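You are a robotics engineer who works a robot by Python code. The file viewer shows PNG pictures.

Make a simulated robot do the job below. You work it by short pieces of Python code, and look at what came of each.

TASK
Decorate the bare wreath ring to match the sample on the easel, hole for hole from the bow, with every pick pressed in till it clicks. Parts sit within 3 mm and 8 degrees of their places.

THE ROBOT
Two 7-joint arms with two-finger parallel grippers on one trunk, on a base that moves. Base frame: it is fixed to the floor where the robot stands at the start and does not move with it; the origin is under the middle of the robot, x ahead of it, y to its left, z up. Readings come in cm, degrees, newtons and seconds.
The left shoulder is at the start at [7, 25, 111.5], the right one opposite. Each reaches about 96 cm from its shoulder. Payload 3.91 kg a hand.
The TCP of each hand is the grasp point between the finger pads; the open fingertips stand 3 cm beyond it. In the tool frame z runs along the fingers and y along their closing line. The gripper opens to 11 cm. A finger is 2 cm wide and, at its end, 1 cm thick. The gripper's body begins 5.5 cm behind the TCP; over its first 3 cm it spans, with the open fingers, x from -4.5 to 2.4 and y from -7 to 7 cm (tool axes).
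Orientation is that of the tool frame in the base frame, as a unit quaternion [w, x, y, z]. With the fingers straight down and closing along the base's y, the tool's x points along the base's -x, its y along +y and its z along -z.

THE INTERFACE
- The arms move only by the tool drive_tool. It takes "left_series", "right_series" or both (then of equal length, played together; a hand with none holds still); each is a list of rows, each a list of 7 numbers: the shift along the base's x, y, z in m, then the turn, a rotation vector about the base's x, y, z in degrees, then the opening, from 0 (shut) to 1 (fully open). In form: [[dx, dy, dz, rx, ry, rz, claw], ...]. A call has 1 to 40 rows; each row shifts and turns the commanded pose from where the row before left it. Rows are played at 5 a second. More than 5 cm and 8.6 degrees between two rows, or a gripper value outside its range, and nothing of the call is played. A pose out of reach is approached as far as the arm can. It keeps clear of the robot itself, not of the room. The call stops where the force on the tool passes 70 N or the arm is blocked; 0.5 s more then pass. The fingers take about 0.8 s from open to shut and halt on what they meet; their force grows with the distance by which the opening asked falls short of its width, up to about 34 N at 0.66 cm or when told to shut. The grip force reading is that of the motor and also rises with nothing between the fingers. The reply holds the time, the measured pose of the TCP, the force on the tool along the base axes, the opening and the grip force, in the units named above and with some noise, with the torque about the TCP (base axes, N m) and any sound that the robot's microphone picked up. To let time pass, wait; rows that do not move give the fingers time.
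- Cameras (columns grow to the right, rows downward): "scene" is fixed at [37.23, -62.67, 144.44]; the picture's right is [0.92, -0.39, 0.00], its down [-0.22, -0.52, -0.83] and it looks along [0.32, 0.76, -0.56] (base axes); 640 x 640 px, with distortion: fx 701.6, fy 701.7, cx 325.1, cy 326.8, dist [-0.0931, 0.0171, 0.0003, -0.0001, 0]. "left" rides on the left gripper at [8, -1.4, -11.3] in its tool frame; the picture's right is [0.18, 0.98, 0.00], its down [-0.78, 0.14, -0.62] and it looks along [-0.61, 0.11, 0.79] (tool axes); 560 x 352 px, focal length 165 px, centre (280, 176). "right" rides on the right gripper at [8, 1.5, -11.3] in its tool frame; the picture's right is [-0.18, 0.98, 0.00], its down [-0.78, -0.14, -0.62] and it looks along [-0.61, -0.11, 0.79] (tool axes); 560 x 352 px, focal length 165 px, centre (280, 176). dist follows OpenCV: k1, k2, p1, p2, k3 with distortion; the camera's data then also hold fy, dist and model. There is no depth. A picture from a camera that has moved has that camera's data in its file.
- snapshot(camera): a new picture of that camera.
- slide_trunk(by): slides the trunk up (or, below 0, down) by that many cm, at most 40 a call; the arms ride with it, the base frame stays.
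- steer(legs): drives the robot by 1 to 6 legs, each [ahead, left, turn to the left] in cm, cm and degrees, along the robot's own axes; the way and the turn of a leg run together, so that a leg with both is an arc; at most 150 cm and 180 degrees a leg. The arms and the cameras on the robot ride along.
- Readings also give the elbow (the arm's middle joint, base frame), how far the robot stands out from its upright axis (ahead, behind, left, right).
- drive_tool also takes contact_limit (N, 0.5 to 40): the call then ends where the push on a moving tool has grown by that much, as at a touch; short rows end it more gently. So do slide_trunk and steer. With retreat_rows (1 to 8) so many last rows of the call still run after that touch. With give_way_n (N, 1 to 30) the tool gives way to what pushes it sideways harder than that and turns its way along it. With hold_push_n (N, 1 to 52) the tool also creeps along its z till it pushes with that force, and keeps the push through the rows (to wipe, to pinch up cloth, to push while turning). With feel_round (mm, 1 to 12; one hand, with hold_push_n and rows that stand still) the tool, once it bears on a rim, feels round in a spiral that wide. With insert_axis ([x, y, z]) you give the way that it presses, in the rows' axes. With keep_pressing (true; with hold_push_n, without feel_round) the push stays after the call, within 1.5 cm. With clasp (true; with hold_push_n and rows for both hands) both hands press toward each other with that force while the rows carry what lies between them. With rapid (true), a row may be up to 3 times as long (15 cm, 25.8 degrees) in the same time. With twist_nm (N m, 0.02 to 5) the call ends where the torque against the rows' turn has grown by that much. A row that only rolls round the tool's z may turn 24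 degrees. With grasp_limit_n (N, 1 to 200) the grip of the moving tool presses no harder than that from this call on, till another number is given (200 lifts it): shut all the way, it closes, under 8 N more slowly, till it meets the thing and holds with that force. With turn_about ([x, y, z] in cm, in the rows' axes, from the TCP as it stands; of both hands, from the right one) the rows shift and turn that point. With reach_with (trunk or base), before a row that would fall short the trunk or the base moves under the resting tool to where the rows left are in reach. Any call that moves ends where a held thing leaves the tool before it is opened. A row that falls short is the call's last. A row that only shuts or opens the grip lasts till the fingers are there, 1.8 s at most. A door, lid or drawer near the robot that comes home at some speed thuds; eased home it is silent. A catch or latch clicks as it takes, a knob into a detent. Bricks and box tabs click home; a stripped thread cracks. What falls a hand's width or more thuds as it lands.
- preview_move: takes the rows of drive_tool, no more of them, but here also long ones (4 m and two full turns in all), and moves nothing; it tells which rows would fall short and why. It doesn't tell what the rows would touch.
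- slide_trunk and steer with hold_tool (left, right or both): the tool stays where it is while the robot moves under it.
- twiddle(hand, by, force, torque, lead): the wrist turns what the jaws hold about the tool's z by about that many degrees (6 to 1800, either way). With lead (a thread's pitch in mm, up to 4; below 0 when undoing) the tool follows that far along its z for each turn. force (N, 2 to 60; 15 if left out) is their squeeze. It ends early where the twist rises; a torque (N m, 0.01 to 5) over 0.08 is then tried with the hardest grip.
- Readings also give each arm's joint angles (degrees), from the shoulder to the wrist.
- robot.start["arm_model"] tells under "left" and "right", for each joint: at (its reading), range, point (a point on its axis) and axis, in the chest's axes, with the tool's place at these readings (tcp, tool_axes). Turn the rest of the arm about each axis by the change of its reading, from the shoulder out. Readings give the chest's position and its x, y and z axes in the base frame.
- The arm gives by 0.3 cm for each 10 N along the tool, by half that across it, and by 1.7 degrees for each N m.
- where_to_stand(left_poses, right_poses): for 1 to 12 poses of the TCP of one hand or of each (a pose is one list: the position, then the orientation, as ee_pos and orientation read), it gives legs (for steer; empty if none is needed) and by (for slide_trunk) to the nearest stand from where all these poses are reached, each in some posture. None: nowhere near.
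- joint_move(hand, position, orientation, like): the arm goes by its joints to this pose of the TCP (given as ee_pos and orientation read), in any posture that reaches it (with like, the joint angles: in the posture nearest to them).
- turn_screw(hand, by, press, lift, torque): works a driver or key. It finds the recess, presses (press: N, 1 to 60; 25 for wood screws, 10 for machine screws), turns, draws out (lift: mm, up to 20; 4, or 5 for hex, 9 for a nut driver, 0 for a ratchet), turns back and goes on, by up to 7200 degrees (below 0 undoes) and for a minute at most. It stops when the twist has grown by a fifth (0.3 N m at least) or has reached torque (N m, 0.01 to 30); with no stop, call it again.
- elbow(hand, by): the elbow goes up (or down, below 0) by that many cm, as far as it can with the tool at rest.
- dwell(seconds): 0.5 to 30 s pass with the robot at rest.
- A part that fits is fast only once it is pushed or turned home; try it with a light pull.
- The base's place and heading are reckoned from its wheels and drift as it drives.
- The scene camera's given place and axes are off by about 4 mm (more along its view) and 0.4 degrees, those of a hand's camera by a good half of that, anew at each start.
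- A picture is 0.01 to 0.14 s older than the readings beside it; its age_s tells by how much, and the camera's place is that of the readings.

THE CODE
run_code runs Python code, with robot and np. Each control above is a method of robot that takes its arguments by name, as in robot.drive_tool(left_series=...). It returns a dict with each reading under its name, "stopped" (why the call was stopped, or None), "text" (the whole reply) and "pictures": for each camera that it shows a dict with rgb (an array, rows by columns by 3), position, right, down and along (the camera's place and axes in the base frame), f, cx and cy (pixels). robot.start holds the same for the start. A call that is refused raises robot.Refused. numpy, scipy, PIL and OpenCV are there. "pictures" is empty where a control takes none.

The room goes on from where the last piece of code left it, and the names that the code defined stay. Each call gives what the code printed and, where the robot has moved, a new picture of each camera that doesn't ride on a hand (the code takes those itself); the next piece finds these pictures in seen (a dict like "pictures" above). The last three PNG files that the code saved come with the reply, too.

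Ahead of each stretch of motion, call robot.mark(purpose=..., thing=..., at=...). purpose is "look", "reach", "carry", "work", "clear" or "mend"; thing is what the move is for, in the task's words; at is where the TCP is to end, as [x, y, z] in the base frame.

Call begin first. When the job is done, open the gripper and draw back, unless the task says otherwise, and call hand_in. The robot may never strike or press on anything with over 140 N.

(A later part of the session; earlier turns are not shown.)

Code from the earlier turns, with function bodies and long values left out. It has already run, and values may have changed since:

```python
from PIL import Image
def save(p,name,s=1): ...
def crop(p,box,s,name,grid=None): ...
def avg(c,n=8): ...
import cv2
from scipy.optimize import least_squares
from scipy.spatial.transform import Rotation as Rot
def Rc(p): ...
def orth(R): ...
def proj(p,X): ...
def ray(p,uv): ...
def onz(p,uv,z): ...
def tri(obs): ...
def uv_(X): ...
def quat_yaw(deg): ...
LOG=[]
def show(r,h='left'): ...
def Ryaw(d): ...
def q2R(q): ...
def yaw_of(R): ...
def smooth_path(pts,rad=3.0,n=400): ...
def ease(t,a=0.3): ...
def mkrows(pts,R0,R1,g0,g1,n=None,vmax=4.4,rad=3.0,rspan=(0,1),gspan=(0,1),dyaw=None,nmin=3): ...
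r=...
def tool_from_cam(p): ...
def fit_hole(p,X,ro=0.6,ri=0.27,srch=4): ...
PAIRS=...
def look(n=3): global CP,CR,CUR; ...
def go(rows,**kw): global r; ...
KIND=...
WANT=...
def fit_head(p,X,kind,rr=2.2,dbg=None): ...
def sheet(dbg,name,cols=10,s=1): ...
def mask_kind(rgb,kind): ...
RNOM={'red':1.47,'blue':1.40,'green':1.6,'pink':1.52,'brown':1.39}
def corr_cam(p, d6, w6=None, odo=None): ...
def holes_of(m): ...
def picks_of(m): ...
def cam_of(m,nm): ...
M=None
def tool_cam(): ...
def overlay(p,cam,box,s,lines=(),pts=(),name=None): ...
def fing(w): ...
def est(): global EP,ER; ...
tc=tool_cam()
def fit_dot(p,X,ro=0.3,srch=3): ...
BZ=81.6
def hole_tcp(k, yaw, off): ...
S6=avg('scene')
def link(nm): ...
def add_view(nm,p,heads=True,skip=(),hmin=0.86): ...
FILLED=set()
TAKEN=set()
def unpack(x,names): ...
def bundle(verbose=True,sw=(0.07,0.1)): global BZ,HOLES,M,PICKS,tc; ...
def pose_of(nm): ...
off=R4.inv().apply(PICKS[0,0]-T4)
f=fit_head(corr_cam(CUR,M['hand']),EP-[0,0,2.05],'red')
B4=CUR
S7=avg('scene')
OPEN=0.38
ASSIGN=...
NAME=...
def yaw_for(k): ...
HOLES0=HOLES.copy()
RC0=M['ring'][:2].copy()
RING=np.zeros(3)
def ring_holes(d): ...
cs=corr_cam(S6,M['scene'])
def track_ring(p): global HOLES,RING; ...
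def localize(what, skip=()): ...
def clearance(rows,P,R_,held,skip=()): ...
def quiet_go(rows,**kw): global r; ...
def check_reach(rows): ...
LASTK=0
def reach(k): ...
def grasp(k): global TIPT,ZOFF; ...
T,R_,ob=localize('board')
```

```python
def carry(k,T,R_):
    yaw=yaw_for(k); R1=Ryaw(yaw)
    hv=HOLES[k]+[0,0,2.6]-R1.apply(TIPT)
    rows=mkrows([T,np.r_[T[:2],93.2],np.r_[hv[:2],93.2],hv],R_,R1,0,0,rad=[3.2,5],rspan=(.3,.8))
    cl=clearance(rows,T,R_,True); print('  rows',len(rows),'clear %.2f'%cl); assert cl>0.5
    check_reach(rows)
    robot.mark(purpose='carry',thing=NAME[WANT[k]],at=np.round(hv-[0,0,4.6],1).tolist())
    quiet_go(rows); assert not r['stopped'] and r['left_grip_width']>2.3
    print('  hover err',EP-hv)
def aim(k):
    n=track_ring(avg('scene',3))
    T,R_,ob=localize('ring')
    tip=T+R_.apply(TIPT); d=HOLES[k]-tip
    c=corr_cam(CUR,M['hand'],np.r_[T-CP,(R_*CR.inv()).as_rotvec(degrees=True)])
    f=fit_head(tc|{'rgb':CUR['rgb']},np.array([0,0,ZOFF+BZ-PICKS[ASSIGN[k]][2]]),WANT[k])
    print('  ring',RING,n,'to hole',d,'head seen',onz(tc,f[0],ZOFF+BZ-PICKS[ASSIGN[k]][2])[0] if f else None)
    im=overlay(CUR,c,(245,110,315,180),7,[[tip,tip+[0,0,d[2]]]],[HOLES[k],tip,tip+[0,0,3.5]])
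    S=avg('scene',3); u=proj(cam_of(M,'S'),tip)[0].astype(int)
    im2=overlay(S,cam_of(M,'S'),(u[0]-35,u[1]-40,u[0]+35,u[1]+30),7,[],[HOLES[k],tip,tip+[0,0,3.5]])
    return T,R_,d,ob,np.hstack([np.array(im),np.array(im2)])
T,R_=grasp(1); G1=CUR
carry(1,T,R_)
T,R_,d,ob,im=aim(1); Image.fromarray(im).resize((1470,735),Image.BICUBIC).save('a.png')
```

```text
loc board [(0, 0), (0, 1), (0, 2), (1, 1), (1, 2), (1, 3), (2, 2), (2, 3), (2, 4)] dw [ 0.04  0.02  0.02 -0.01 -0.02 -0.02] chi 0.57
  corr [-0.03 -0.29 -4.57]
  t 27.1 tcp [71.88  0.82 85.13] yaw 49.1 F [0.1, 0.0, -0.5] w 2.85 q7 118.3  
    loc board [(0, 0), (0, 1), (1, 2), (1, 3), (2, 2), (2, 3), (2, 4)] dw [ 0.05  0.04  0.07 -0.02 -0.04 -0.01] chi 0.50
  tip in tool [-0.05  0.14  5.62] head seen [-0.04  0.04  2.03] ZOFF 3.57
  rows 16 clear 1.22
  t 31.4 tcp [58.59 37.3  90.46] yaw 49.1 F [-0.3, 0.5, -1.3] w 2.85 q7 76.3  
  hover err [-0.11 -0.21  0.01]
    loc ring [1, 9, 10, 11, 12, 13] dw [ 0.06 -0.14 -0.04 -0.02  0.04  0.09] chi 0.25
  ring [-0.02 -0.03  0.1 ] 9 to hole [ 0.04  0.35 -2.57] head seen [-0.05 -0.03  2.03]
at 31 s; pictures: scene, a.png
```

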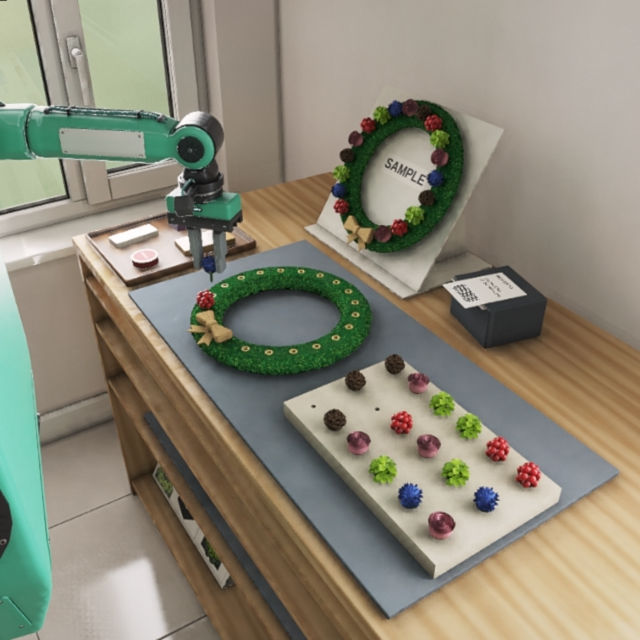

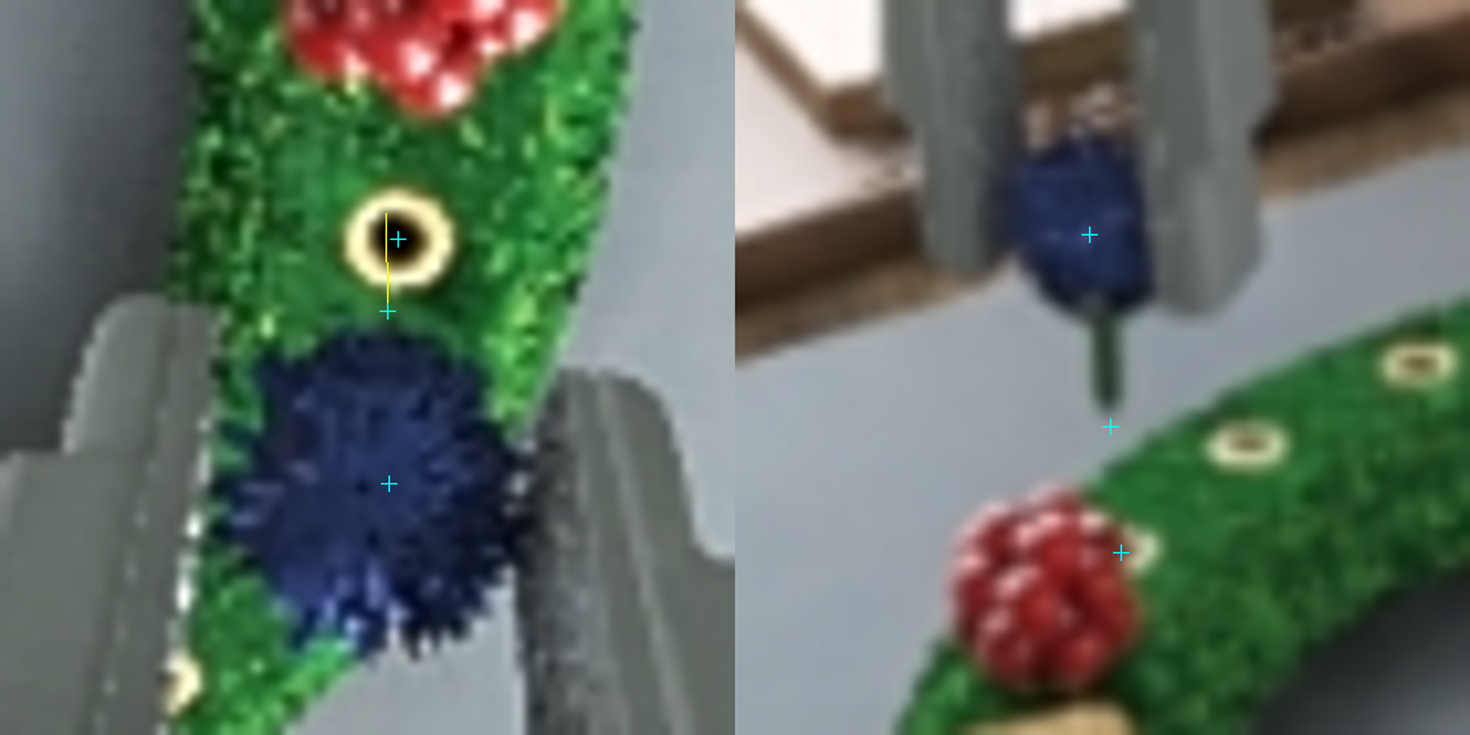

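```python
print(CP, r['left_ee_pos']); look(); print(CP)
T,R_,d,ob,im=aim(1)
print(np.array([t-tool_from_cam(p)[0] for p,t,q in PAIRS]))
```

```text
[58.62 37.38 90.53] [58.55, 37.22, 90.39]
[58.62 37.38 90.53]
    loc ring [1, 9, 10, 11, 12, 13] dw [ 0.06 -0.14 -0.04 -0.02  0.04  0.09] chi 0.25
  ring [-0.02 -0.03  0.09] 9 to hole [ 0.04  0.35 -2.57] head seen [-0.06 -0.03  2.03]
[[ 0.18  0.11  0.04]
 [ 0.05  0.03 -0.01]
 [ 0.03  0.16 -0.01]
 [ 0.05  0.04 -0.21]
 [-0.04  0.12 -0.12]
 [-0.1   0.07 -0.23]
 [-0.02  0.1  -0.09]
 [ 0.11  0.02  0.  ]
 [-0.26  0.19  0.03]
 [ 0.    0.05  0.18]
 [ 0.    0.05  0.19]
 [-0.05  0.16  0.09]
 [ 0.11  0.09 -0.04]
 [ 0.13 -0.06 -0.09]
 [-0.07 -0.16 -0.14]]
at 31 s; pictures: none, as the robot has not moved
```

```python
def patch_shift(p0,p1,box=(262,112,300,134)):
    a=p0['rgb'][box[1]:box[3],box[0]:box[2],1].astype(np.float32); b=p1['rgb'][box[1]-4:box[3]+4,box[0]-4:box[2]+4,1].astype(np.float32)
    a=cv2.resize(a,None,fx=5,fy=5,interpolation=cv2.INTER_CUBIC); b=cv2.resize(b,None,fx=5,fy=5,interpolation=cv2.INTER_CUBIC)
    m=cv2.matchTemplate(b,a,cv2.TM_CCOEFF_NORMED); iy,ix=np.unravel_index(m.argmax(),m.shape); return (ix/5-4,iy/5-4,round(float(m.max()),2))
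RESULT={0:'snap, pull -1.3'}
def insert(k,T,R_,d):
    global LASTK,SEAT
    assert np.linalg.norm(d[:2])<0.7 and -3.3<d[2]<-1.9
    SEAT=HOLES[k][2]+ZOFF-0.09; h=-d[2]; rest=T[2]-SEAT-h
    rv=(Ryaw(yaw_of(R_))*R_.inv()).as_rotvec(degrees=True)*0
    dz=[0.4,0.5,0.5]+[(h-1.4-0.3)/2]*2+[0.3,0.3,0.35]+[(rest-0.65-0.15)/3]*3+[0.2,0.15,0.1,0.1]
    fx=[0.4,0.4,0.2]+[0]*(len(dz)-3)
    rows=[[d[0]*f/100,d[1]*f/100,-z/100,0,0,0,0] for f,z in zip(fx,dz)]
    robot.mark(purpose='work',thing=NAME[WANT[k]],at=np.round(np.r_[T[:2]+d[:2],SEAT],1).tolist())
    quiet_go(rows,contact_limit=12); heard='snap' in r['text']
    print('  above seat %.2f'%(EP[2]-SEAT))
    if not heard and abs(EP[2]-SEAT)<0.3:
        quiet_go([[0,0,-0.001,0,0,0,0]]*3,contact_limit=10); heard='snap' in r['text']
    if not heard: raise RuntimeError('no snap')
    p0=CUR; up=max(r['left_contact_force'][2],0)*0.045+0.22
    quiet_go([[0,0,up/200,0,0,0,0]]*2+[[0,0,0,0,0,0,0]]*2)
    sh=patch_shift(p0,CUR); print('  pull: up %.2f'%up,'Fz',r['left_contact_force'][2],'ring in hand picture moved',sh)
    RESULT[k]=('snap',r['left_contact_force'][2],sh)
    if abs(sh[1])>0.5 : raise RuntimeError('pull unclear')
    FILLED.add(k); LASTK=k
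insert(1,T,R_,d)
```

```text
t 34.6 tcp [58.56 37.73 85.71] yaw 49.1 F [-1.5, 0.5, 10.0] w 2.81 q7 75.9  ['heard: snap']
  above seat 0.00
  t 35.5 tcp [58.54 37.72 85.84] yaw 49.2 F [0.4, -0.9, -0.2] w 2.82 q7 75.8  
  pull: up 0.67 Fz -0.2 ring in hand picture moved (np.float64(-0.6000000000000001), np.float64(0.20000000000000018), 0.95)
at 36 s; pictures: scene
```

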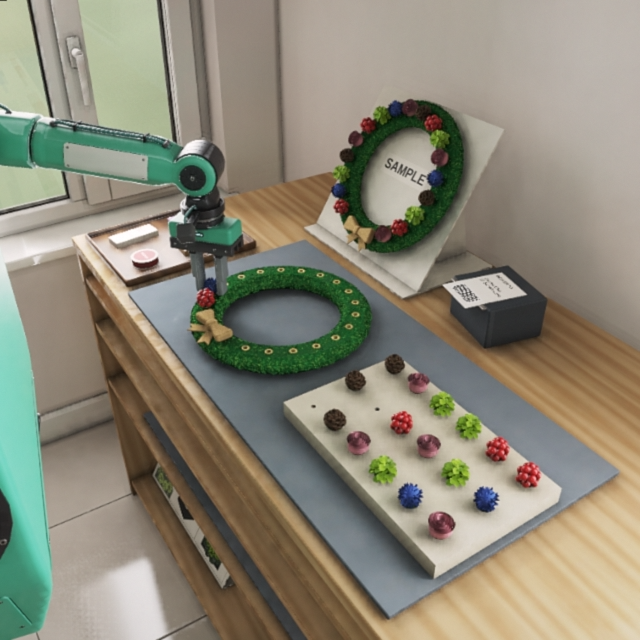

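```python
S8=avg('scene'); cs=corr_cam(S8,M['scene'])
print([(k,np.round(f[0]-proj(cs,HOLES0[k])[0],2),round(f[1],2)) for k in range(2,18) for f in [fit_hole(cs,HOLES[k],ri=0.3)] if f and f[1]>0.7])
a=np.array(Image.fromarray(S6['rgb']).crop((170,250,390,390)).resize((1320,840),Image.BICUBIC)); b=np.array(Image.fromarray(S8['rgb']).crop((170,250,390,390)).resize((1320,840),Image.BICUBIC))
Image.fromarray(np.vstack([b,(128+(b.astype(int)-a)*1.5).clip(0,255).astype(np.uint8)])).save('a.png')
```

```text
[(6, array([-0.01, -0.63]), np.float64(0.77)), (8, array([ 0.06, -0.31]), np.float64(0.81)), (9, array([0.01, 0.03]), np.float64(0.91)), (10, array([-0.03, -0.01]), np.float64(0.97)), (11, array([0.01, 0.  ]), np.float64(0.97)), (12, array([-0.03, -0.23]), np.float64(0.97)), (13, array([-0.11, -0.04]), np.float64(0.93)), (14, array([-0.17, -0.26]), np.float64(0.91)), (15, array([-0.16, -0.46]), np.float64(0.92)), (16, array([-0.09, -0.64]), np.float64(0.91)), (17, array([ 0.06, -0.58]), np.float64(0.91))]
at 36 s; pictures: a.png
```

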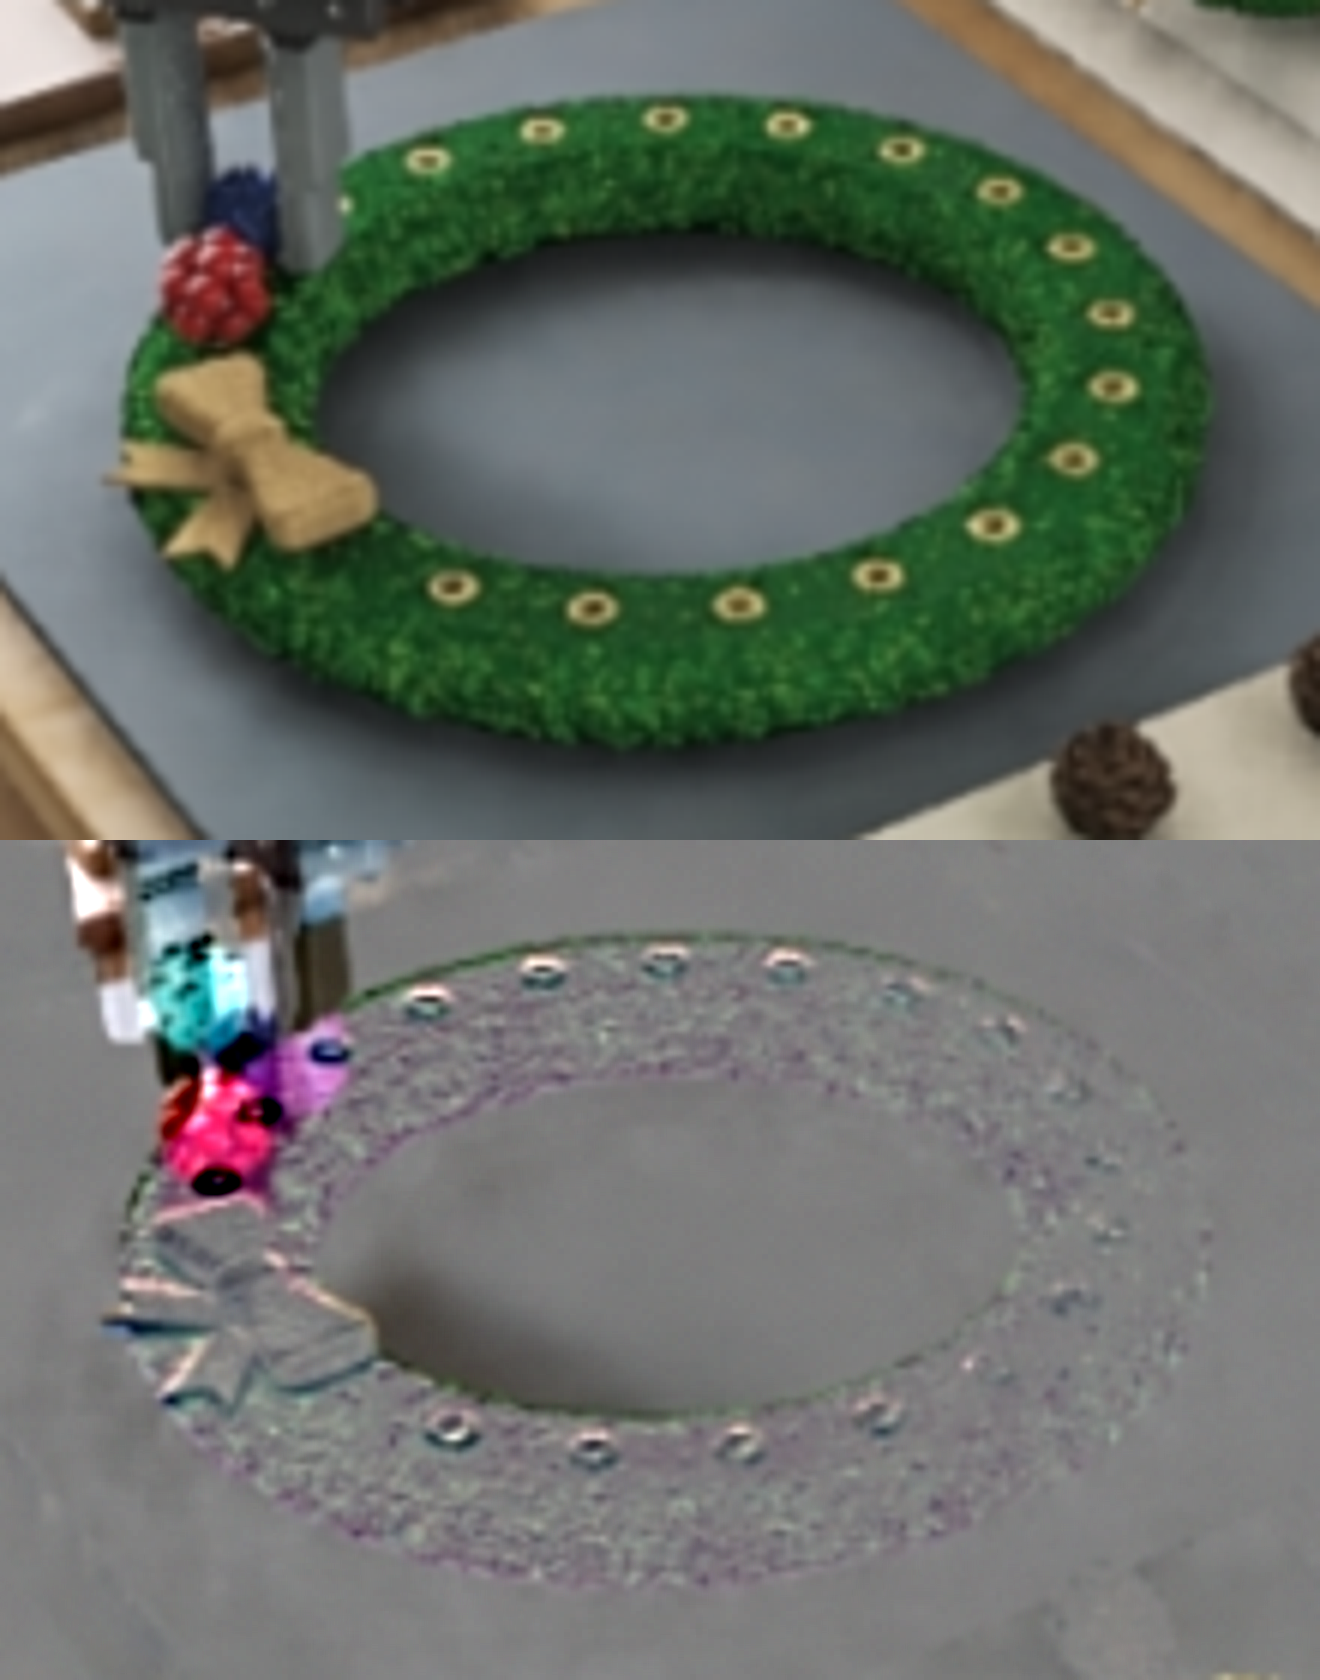

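```python
def reach(k):
    pk=ASSIGN[k]; yaw=yaw_for(k); X=PICKS[pk]; print('== hole',k,WANT[k],'pick',pk,'yaw',round(yaw))
    hv=np.r_[X[:2],89.6]
    robot.mark(purpose='clear',thing=NAME[WANT[LASTK]],at=np.round(EP+[0,0,4],1).tolist())
    quiet_go([[0,0,-0.0018,0,0,0,0],[0,0,0,0,0,0,OPEN]]); assert r['left_grip_width']>3.9
    rows=mkrows([EP,np.r_[EP[:2],92.0],np.r_[X[:2],92.0],hv],ER,Ryaw(yaw),OPEN,OPEN,rad=[3.2,6],rspan=(0.25,0.92))
    cl=clearance(rows,EP,ER,False); print('  rows',len(rows),'clear %.2f'%cl); assert cl>0.25
    check_reach(rows)
    robot.mark(purpose='reach',thing=NAME[WANT[k]],at=[*np.round(X[:2],1).tolist(),85.1])
    quiet_go(rows); assert not r['stopped']
    n=track_ring(avg('scene',3)); print('  ring shift',RING,n)
IMS=[]
def cycle(k):
    global T,R_,d
    reach(k); T,R_=grasp(k); carry(k,T,R_)
    T,R_,d,ob,im=aim(k); IMS.append(im); Image.fromarray(np.vstack(IMS[-3:])).save('a.png')
    assert k in ob, 'target hole not seen'
    insert(k,T,R_,d)
cycle(2)
```

```text
== hole 2 green pick (0, 3) yaw 32
  t 36.2 tcp [58.56 37.76 85.77] yaw 49.1 F [-1.2, 0.2, 0.0] w 4.22 q7 75.7  
  rows 18 clear 0.48
  t 40.9 tcp [ 67.03 -10.75  89.63] yaw 32.1 F [-0.1, -1.0, -1.0] w 4.22 q7 116.4  
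  ring shift [-0.    0.04 -0.15] 8
    loc board [(0, 0), (0, 1), (0, 3), (0, 4), (0, 5), (1, 2), (1, 4), (1, 5), (2, 5)] dw [ 0.04  0.08  0.01 -0.04 -0.02  0.01] chi 0.58
  corr [-0.17 -0.   -4.54]
  t 42.8 tcp [ 66.83 -10.62  85.31] yaw 31.7 F [0.0, 0.7, 0.1] w 2.81 q7 116.0  
    loc board [(0, 0), (0, 4), (0, 5), (1, 4), (1, 5)] dw [ 0.09  0.07  0.01 -0.02 -0.03  0.05] chi 1.27
  tip in tool [ 0.05 -0.08  5.73] head seen [ 0.15 -0.01  2.33] ZOFF 3.68
  rows 20 clear 1.03
  t 47.7 tcp [61.43 40.19 90.3 ] yaw 32.2 F [-1.2, -0.7, -0.1] w 2.8 q7 54.4  
  hover err [-0.08 -0.06 -0.25]
    loc ring [2, 9, 10, 11, 12, 13, 14] dw [ 0.1  -0.11  0.03 -0.03  0.   -0.01] chi 0.46
  ring [-0.    0.04 -0.13] 11 to hole [-0.03  0.15 -2.37] head seen [ 0.33 -0.22  2.33]
  t 51.5 tcp [61.38 40.21 85.91] yaw 32.1 F [-1.8, 0.7, 3.1] w 2.79 q7 54.5 stopped in row 15 (left hand): the force on the tool changed by as much as was asked; the commanded pose now lies on the row's line, as far along as the tool got ['heard: snap', "stopped in row 15 (left hand): the force on the tool changed by as much as was asked; the commanded pose now lies on the row's line, as far along as the tool got"]
  above seat 0.10
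  t 52.4 tcp [61.45 40.29 86.14] yaw 32.1 F [0.7, -0.2, -2.3] w 2.79 q7 54.8  
  pull: up 0.36 Fz -2.3 ring in hand picture moved (np.float64(0.0), np.float64(0.0), 0.94)
at 52 s; pictures: scene, a.png
```

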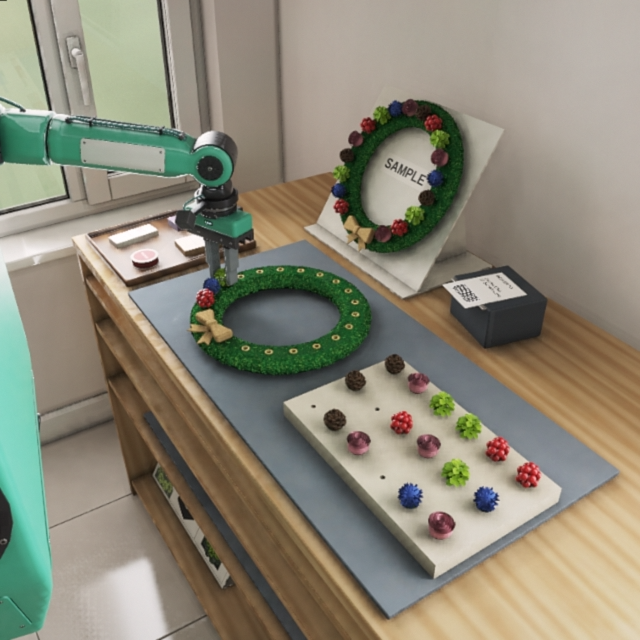

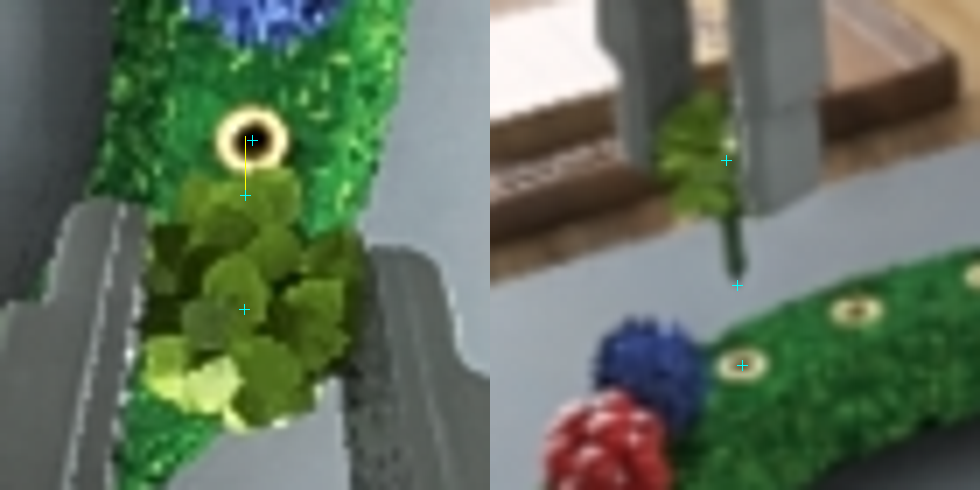

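```python
def quiet_go(rows,**kw):
    global r
    r=robot.drive_tool(left_series=rows,**kw); LOG.append(r['text']); look(); est()
    PAIRS.append((CUR,np.array(r['left_ee_pos']),r['left_orientation']))
    extra=[l[:70] for l in r['text'].split('\n') if not l.startswith(('left_','right_','t:','trunk travel','robot x','stands out','chest ','right joints','left joints'))]
    print('  t',r['t'],'tcp',EP,'yaw %.1f'%yaw_of(ER),'F',r['left_contact_force'],'w',r['left_grip_width'],'q7',r['left_joint angles'][6],extra or '')
    return r
cycle(3); cycle(4)
```

```text
== hole 3 brown pick (0, 1) yaw 15
  t 53.1 tcp [61.4  40.31 86.04] yaw 32.0 F [-1.2, -0.1, -0.1] w 4.16 q7 54.4 
  rows 16 clear 0.41
  t 57.3 tcp [64.86 -0.16 89.47] yaw 14.7 F [0.4, 0.6, -0.3] w 4.16 q7 94.1 
  ring shift [-0.03  0.01  0.11] 3
    loc board [(0, 0), (0, 1), (0, 2), (0, 3), (0, 4), (0, 5), (1, 1), (1, 3), (1, 4), (1, 5), (2, 5)] dw [ 0.08 -0.02 -0.03 -0.02  0.   -0.1 ] chi 0.36
  corr [ 0.06 -0.09 -4.33]
  t 59.2 tcp [65.1  -0.34 85.22] yaw 15.3 F [-2.1, 3.4, 1.5] w 2.86 q7 93.8 
    loc board [(0, 0), (0, 2), (0, 3), (0, 4), (1, 4), (1, 5), (2, 5)] dw [ 0.01 -0.01 -0.01 -0.01  0.01 -0.15] chi 0.42
  tip in tool [0.05 0.11 5.62] head seen [0.13 0.01 2.14] ZOFF 3.57
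  rows 17 clear 1.25
  t 63.5 tcp [64.61 41.45 90.54] yaw 14.7 F [0.5, 0.0, -0.5] w 2.86 q7 34.4 
  hover err [-0.3  -0.03  0.09]
    loc ring [3, 10, 11, 12, 13, 14, 15] dw [ 0.11 -0.19 -0.06  0.06  0.02 -0.05] chi 0.34
  ring [-0.05  0.    0.19] 10 to hole [ 0.14  0.22 -2.63] head seen [-0.09  0.2   2.14]
  t 67.2 tcp [64.89 41.85 85.81] yaw 14.7 F [-1.6, 0.5, 2.4] w 2.84 q7 33.7 ['heard: snap', 'stopped in row 15 (left hand): the force on the tool changed by as muc']
  above seat 0.10
  t 68.1 tcp [64.95 41.69 85.98] yaw 14.7 F [0.5, -1.1, -1.2] w 2.79 q7 33.9 
  pull: up 0.33 Fz -1.2 ring in hand picture moved (np.float64(-0.3999999999999999), np.float64(0.0), 0.95)
== hole 4 pink pick (0, 2) yaw -2
  t 68.8 tcp [64.97 41.69 86.01] yaw 14.7 F [-0.4, 0.0, -0.3] w 4.24 q7 34.0 
  rows 18 clear 0.53
  t 73.5 tcp [66.   -5.49 89.52] yaw -2.2 F [0.5, 0.4, -0.3] w 4.24 q7 79.8 
  ring shift [ 0.01  0.   -0.06] 3
    loc board [(0, 0), (0, 1), (0, 2), (0, 3), (0, 4), (0, 5), (1, 0), (1, 2)] dw [ 0.1  -0.06 -0.   -0.01 -0.01 -0.1 ] chi 0.51
  corr [-0.15  0.08 -4.41]
  t 75.6 tcp [65.92 -5.41 85.19] yaw -2.7 F [0.0, 2.0, 1.5] w 2.81 q7 78.8 
    loc board [(0, 0), (0, 1), (0, 3), (0, 4), (0, 5)] dw [ 0.15 -0.01  0.02 -0.   -0.   -0.06] chi 0.39
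  tip in tool [ 0.15 -0.03  5.61] head seen [ 0.06 -0.04  1.95] ZOFF 3.57
  rows 19 clear 2.55
  t 80.5 tcp [68.53 41.94 90.3 ] yaw -2.3 F [-1.0, 0.4, -0.4] w 2.81 q7 15.5 
  hover err [-0.23 -0.06 -0.14]
    loc ring [4, 11, 12, 13, 14, 15, 16] dw [ 0.11 -0.09  0.02  0.    0.12 -0.  ] chi 0.30
  ring [0.   0.01 0.01] 10 to hole [ 0.11  0.17 -2.48] head seen [ 0.   -0.04  1.95]
  t 83.6 tcp [68.62 42.18 85.75] yaw -2.3 F [-0.4, 0.0, 10.5] w 2.81 q7 14.9 ['heard: snap']
  above seat 0.05
  t 84.5 tcp [68.54 42.19 85.95] yaw -2.3 F [-0.1, -1.4, -2.5] w 2.81 q7 15.2 
  pull: up 0.69 Fz -2.5 ring in hand picture moved (np.float64(0.0), np.float64(0.0), 0.99)
at 85 s; pictures: scene, a.png
```

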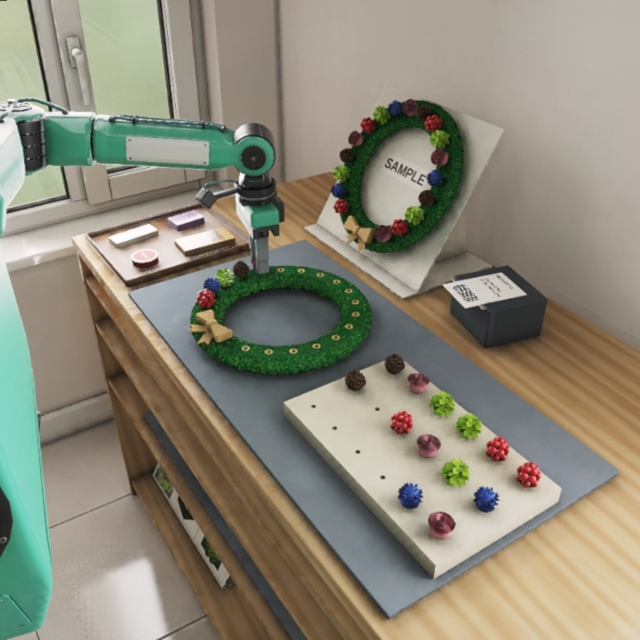

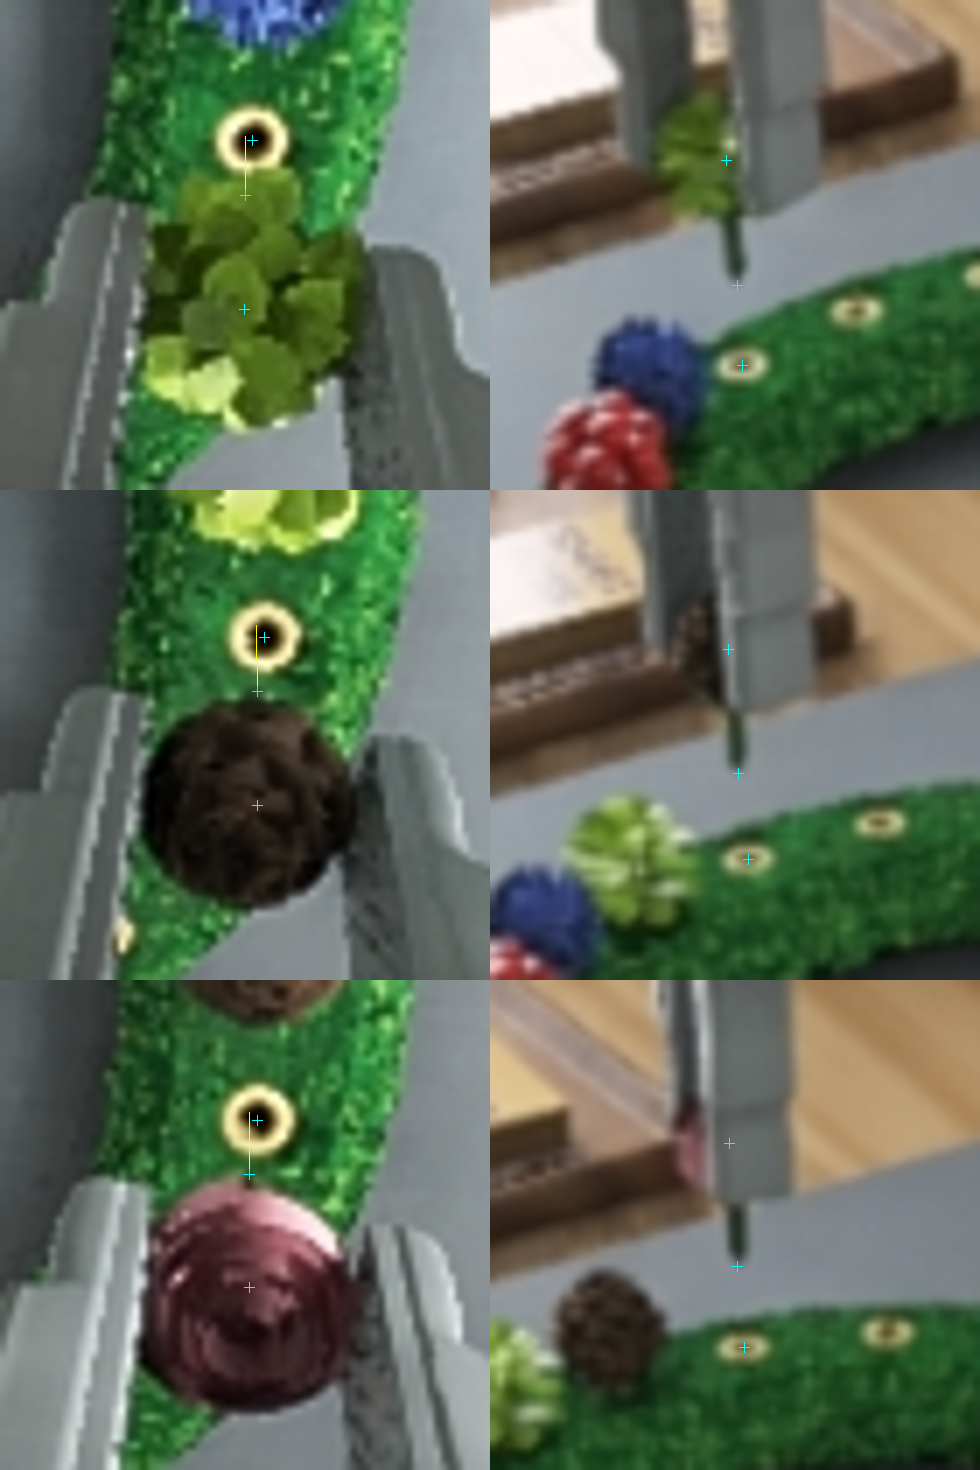

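```python
cycle(5); cycle(6); cycle(7)
```

```text
== hole 5 red pick (1, 2) yaw -19
  t 85.2 tcp [68.58 42.35 85.86] yaw -2.2 F [0.0, 0.3, 0.6] w 4.15 q7 15.1 
  rows 18 clear 0.22
Traceback (most recent call last):
  File "code31", line 2, in <module>
    cycle(5); cycle(6); cycle(7)
    ~~~~~^^^
  File "code29", line 16, in cycle
    reach(k); T,R_=grasp(k); carry(k,T,R_)
    ~~~~~^^^
  File "code29", line 8, in reach
    cl=clearance(rows,EP,ER,False); print('  rows',len(rows),'clear %.2f'%cl); assert cl>0.25
                                                                                      ^^^^^^^
AssertionError
at 85 s; pictures: scene
```

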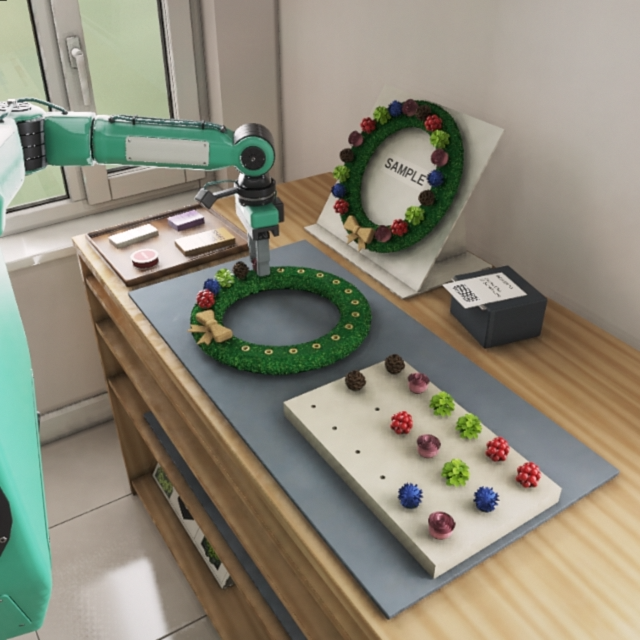

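```python
overlay(CUR,tc,(225,105,335,195),10,fing(4.15),pts=[(0,0,2.0)],name='a.png')
T_,R__,ob=localize('ring'); print(T_,HOLES[4])
```

```text
loc ring [5, 12, 13] dw [ 0.11 -0.3   0.01  0.    0.01 -0.05] chi 0.23
[68.69 42.05 85.87] [68.58 41.99 82.23]
at 85 s; pictures: a.png
```

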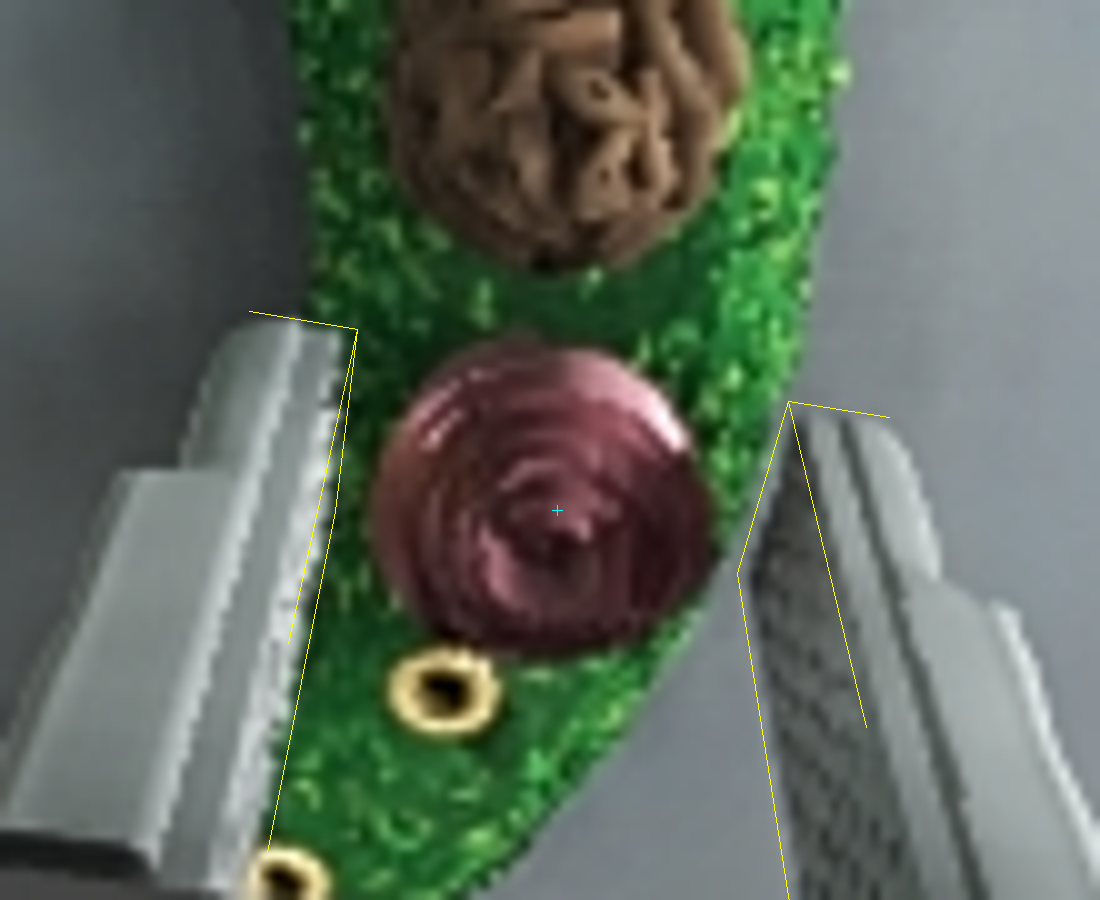

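```python
def reach(k):
    pk=ASSIGN[k]; yaw=yaw_for(k); X=PICKS[pk]; print('== hole',k,WANT[k],'pick',pk,'yaw',round(yaw))
    hv=np.r_[X[:2],89.6]
    if r['left_grip_width']<3.9:
        robot.mark(purpose='clear',thing=NAME[WANT[LASTK]],at=np.round(EP+[0,0,4],1).tolist())
        quiet_go([[0,0,-0.0018,0,0,0,0],[0,0,0,0,0,0,OPEN]]); assert r['left_grip_width']>3.9
    rows=mkrows([EP,np.r_[EP[:2],92.0],np.r_[X[:2],92.0],hv],ER,Ryaw(yaw),OPEN,OPEN,rad=[3.2,6],rspan=(0.25,0.92))
    cl=clearance(rows,np.r_[HOLES[LASTK][:2],EP[2]],ER,False); print('  rows',len(rows),'clear %.2f'%cl); assert cl>0.25
    check_reach(rows)
    robot.mark(purpose='reach',thing=NAME[WANT[k]],at=[*np.round(X[:2],1).tolist(),85.1])
    quiet_go(rows); assert not r['stopped']
    n=track_ring(avg('scene',3)); print('  ring shift',RING,n)
cycle(5); cycle(6); cycle(7)
```

```text
== hole 5 red pick (1, 2) yaw -19
  rows 18 clear 0.58
  t 89.3 tcp [72.92 -4.55 89.56] yaw -19.3 F [0.3, -0.6, 0.6] w 4.15 q7 52.1 
  ring shift [0.   0.04 0.01] 6
    loc board [(0, 1), (0, 2), (0, 3), (0, 4), (0, 5), (1, 0), (1, 1), (1, 2), (1, 4), (1, 5), (2, 0), (2, 1), (2, 3)] dw [ 0.18 -0.03  0.02 -0.   -0.03 -0.13] chi 0.32
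  corr [-0.29  0.37 -4.48]
  t 92.6 tcp [72.8  -4.02 85.13] yaw -19.4 F [-0.8, -0.3, -1.3] w 2.83 q7 51.6 
    loc board [(0, 1), (0, 2), (0, 3), (0, 4), (0, 5), (1, 0), (1, 1), (1, 3), (2, 0), (2, 1)] dw [ 0.05 -0.07  0.01  0.02 -0.01  0.  ] chi 0.64
  tip in tool [-0.02 -0.14  5.55] head seen [ 0.01 -0.02  2.08] ZOFF 3.50
  rows 18 clear 1.30
  t 97.1 tcp [71.95 41.62 90.09] yaw -19.5 F [-0.5, 0.0, 0.2] w 2.83 q7 -2.4 
  hover err [-0.3   0.17 -0.28]
    loc ring [12, 13, 14, 15, 16, 17] dw [ 0.01 -0.25 -0.03  0.03  0.01  0.15] chi 0.39
  ring [-0.    0.04  0.02] 9 to hole [ 0.29  0.07 -2.29] head seen [ 0.02 -0.01  2.08]
Traceback (most recent call last):
  File "code33", line 14, in <module>
    cycle(5); cycle(6); cycle(7)
    ~~~~~^^^
  File "code29", line 18, in cycle
    assert k in ob, 'target hole not seen'
           ^^^^^^^
AssertionError: target hole not seen
at 97 s; pictures: scene, a.png
```

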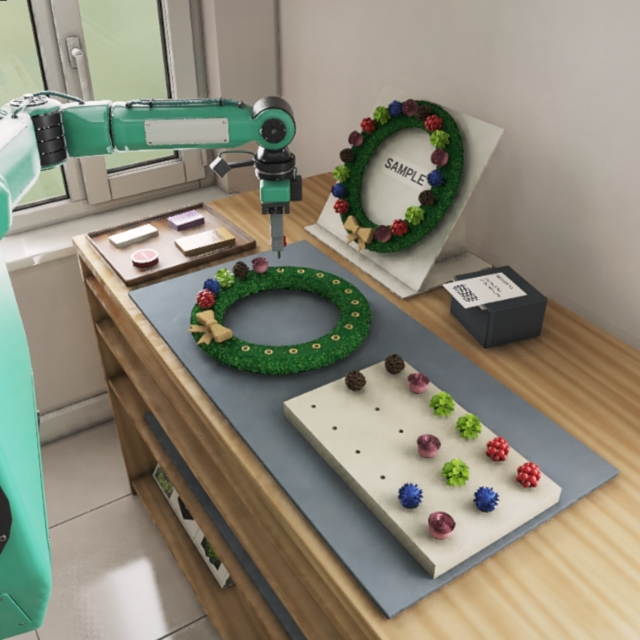

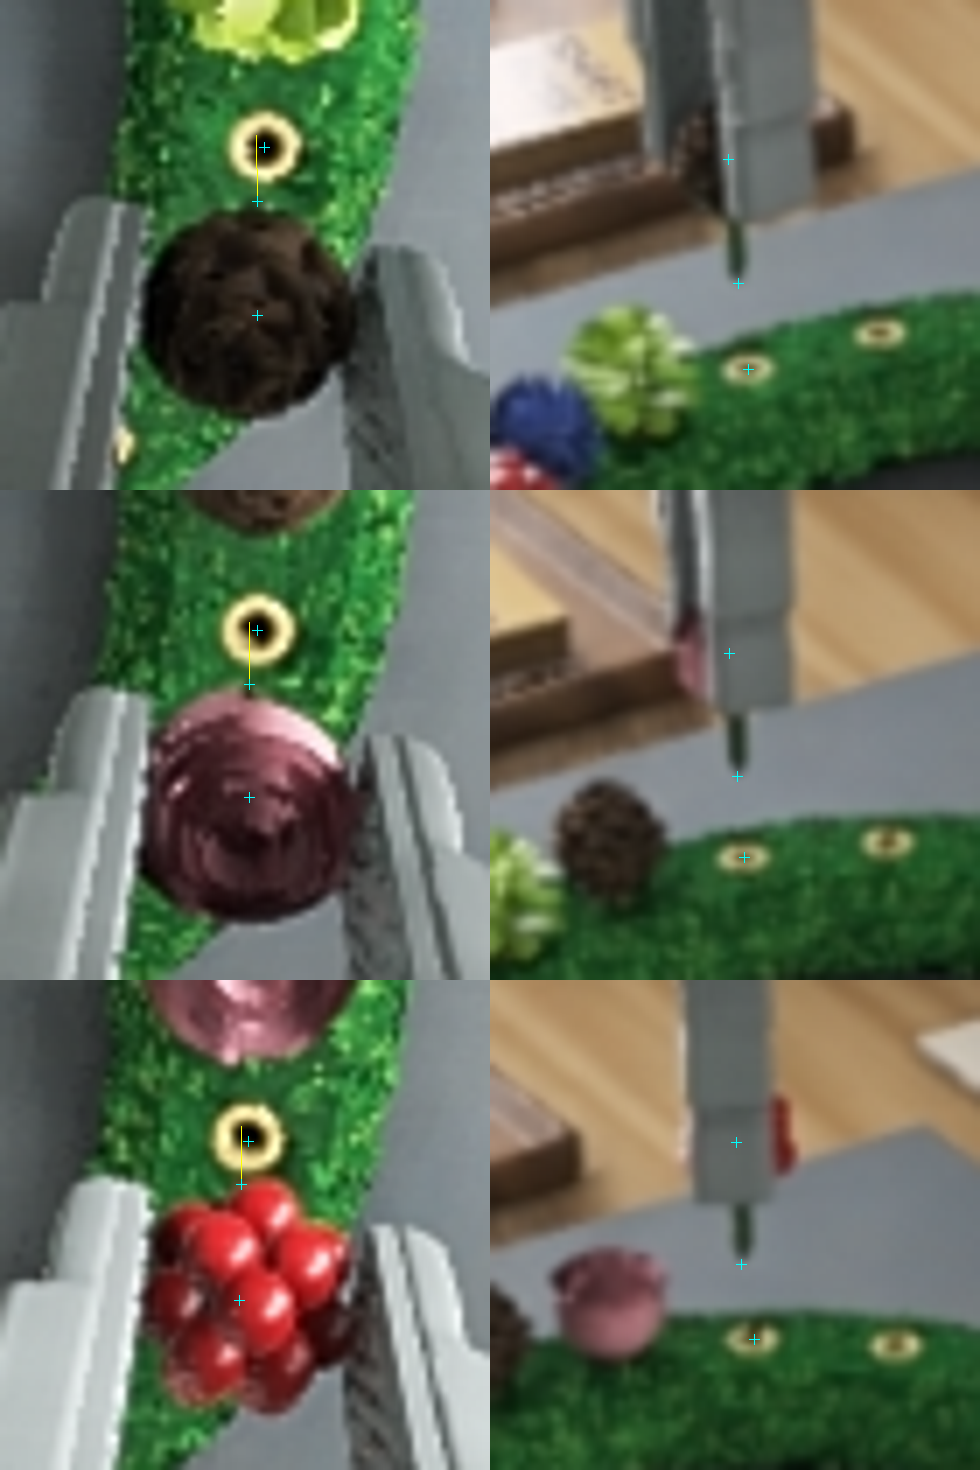

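```python
_fit_hole0=globals().get('_fit_hole0',fit_hole)
def fit_hole(p,X,ro=0.6,ri=0.3,srch=4):
    if ri>0 and 'dist' not in p:
        g=np.minimum(p['rgb'][:,:,0],p['rgb'][:,:,1]); p=dict(p,rgb=g[:,:,None])
    return _fit_hole0(p,X,ro,ri,srch)
def carry(k,T,R_):
    yaw=yaw_for(k); R1=Ryaw(yaw)
    hv=HOLES[k]+[0,0,2.9]-R1.apply(TIPT)
    rows=mkrows([T,np.r_[T[:2],93.4],np.r_[hv[:2],93.4],hv],R_,R1,0,0,rad=[3.2,5],rspan=(.3,.8))
    cl=clearance(rows,T,R_,True); print('  rows',len(rows),'clear %.2f'%cl); assert cl>0.5
    check_reach(rows)
    robot.mark(purpose='carry',thing=NAME[WANT[k]],at=np.round(hv-[0,0,4.9],1).tolist())
    quiet_go(rows); assert not r['stopped'] and r['left_grip_width']>2.3
    print('  hover err',EP-hv)
T,R_,d,ob,im=aim(5); assert 5 in ob
insert(5,T,R_,d); cycle(6); cycle(7)
```

```text
loc ring [5, 12, 13, 14, 15, 16, 17] dw [ 0.08 -0.27 -0.01  0.08  0.09  0.01] chi 0.46
  ring [-0.    0.04  0.02] 9 to hole [ 0.23  0.08 -2.31] head seen [ 0.02 -0.01  2.08]
  t 100.3 tcp [72.1  41.61 85.69] yaw -19.4 F [-0.1, -0.5, 5.9] w 2.83 q7 -2.7 ['heard: snap']
  above seat 0.06
  t 101.2 tcp [72.1  41.7  85.86] yaw -19.4 F [0.7, -0.4, -2.2] w 2.83 q7 -2.6 
  pull: up 0.49 Fz -2.2 ring in hand picture moved (np.float64(-0.20000000000000018), np.float64(0.0), 0.96)
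== hole 6 green pick (2, 2) yaw -37
  t 101.9 tcp [72.13 41.78 85.88] yaw -19.3 F [0.3, -0.1, -0.1] w 4.16 q7 -2.8 
  rows 17 clear 0.59
  t 106.5 tcp [79.72 -3.06 89.41] yaw -36.7 F [0.0, -0.3, -0.5] w 4.16 q7 24.6 
  ring shift [0.   0.19 0.18] 10
    loc board [(0, 3), (0, 4), (0, 5), (1, 1), (1, 2), (1, 3), (1, 4), (1, 5), (2, 0), (2, 1), (2, 2)] dw [ 0.14 -0.15 -0.01 -0.01  0.01 -0.06] chi 0.62
  corr [-0.18  0.26 -4.3 ]
  t 108.9 tcp [79.74 -3.   85.26] yaw -36.7 F [-0.1, 0.9, 1.6] w 2.8 q7 23.9 
    loc board [(0, 3), (0, 4), (0, 5), (1, 1), (1, 2), (1, 3), (1, 4), (1, 5), (2, 0), (2, 1)] dw [ 0.01 -0.12  0.03 -0.02  0.04 -0.08] chi 0.63
  tip in tool [0.15 0.13 5.7 ] head seen [0.19 0.   2.31] ZOFF 3.66
  rows 17 clear 1.41
  t 113.4 tcp [75.44 40.02 90.74] yaw -36.6 F [0.3, 0.1, -0.4] w 2.8 q7 -19.3 
  hover err [-0.09  0.47 -0.09]
    loc ring [6, 13, 14, 15, 16, 17] dw [ 0.1  -0.29 -0.    0.06  0.05 -0.07] chi 0.48
  ring [0.   0.19 0.16] 9 to hole [ 0.01 -0.2  -2.81] head seen [ 0.34 -0.2   2.31]
  t 116.7 tcp [75.29 39.63 85.86] yaw -36.5 F [1.1, 1.9, 8.8] w 2.79 q7 -18.8 ['heard: snap']
  above seat 0.07
  t 117.8 tcp [75.38 39.58 85.9 ] yaw -36.7 F [-0.1, -0.4, -0.4] w 2.79 q7 -18.9 
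  pull: up 0.62 Fz -0.4 ring in hand picture moved (np.float64(-0.3999999999999999), np.float64(-0.20000000000000018), 0.97)
== hole 7 blue pick (0, 4) yaw -54
  t 118.7 tcp [75.29 39.65 85.84] yaw -36.3 F [-0.6, -0.4, -0.1] w 4.17 q7 -18.6 
  rows 21 clear 0.59
  t 123.8 tcp [ 67.88 -15.86  89.59] yaw -53.8 F [0.8, 0.4, 0.2] w 4.17 q7 31.1 
  ring shift [-0.24 -0.05  0.19] 6
    loc board [(0, 2), (0, 3), (0, 4), (1, 1), (1, 2), (1, 3), (2, 1), (2, 2), (2, 3), (2, 4)] dw [ 0.12 -0.14  0.04  0.01  0.01 -0.05] chi 0.47
  corr [-0.15  0.15 -4.53]
  t 126.5 tcp [ 67.61 -15.6   85.02] yaw -53.7 F [0.0, -0.2, -0.3] w 2.81 q7 30.8 
    loc board [(0, 2), (0, 3), (1, 1), (1, 2), (1, 3), (2, 2), (2, 3)] dw [ 0.17 -0.18  0.1   0.04  0.04 -0.08] chi 0.41
  tip in tool [-0.11  0.01  5.53] head seen [-0.08 -0.05  1.95] ZOFF 3.48
  rows 21 clear 2.37
  t 131.7 tcp [77.7  37.15 90.58] yaw -53.7 F [-0.2, -0.4, -0.3] w 2.81 q7 -33.8 
  hover err [-0.09  0.2  -0.08]
    loc ring [7, 14, 15, 16, 17] dw [ 0.02 -0.39 -0.    0.01  0.01  0.01] chi 0.41
  ring [-0.23 -0.06  0.16] 9 to hole [ 0.07  0.17 -2.82] head seen [-0.17  0.01  1.95]
  t 134.9 tcp [77.93 37.18 85.69] yaw -53.7 F [0.3, 0.0, 8.0] w 2.81 q7 -34.5 ['heard: snap']
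  above seat 0.07
  t 135.8 tcp [77.89 37.06 85.71] yaw -53.8 F [0.4, 0.5, -0.9] w 2.81 q7 -34.2 
  pull: up 0.58 Fz -0.9 ring in hand picture moved (np.float64(0.0), np.float64(0.0), 0.98)
at 136 s; pictures: scene, a.png
```

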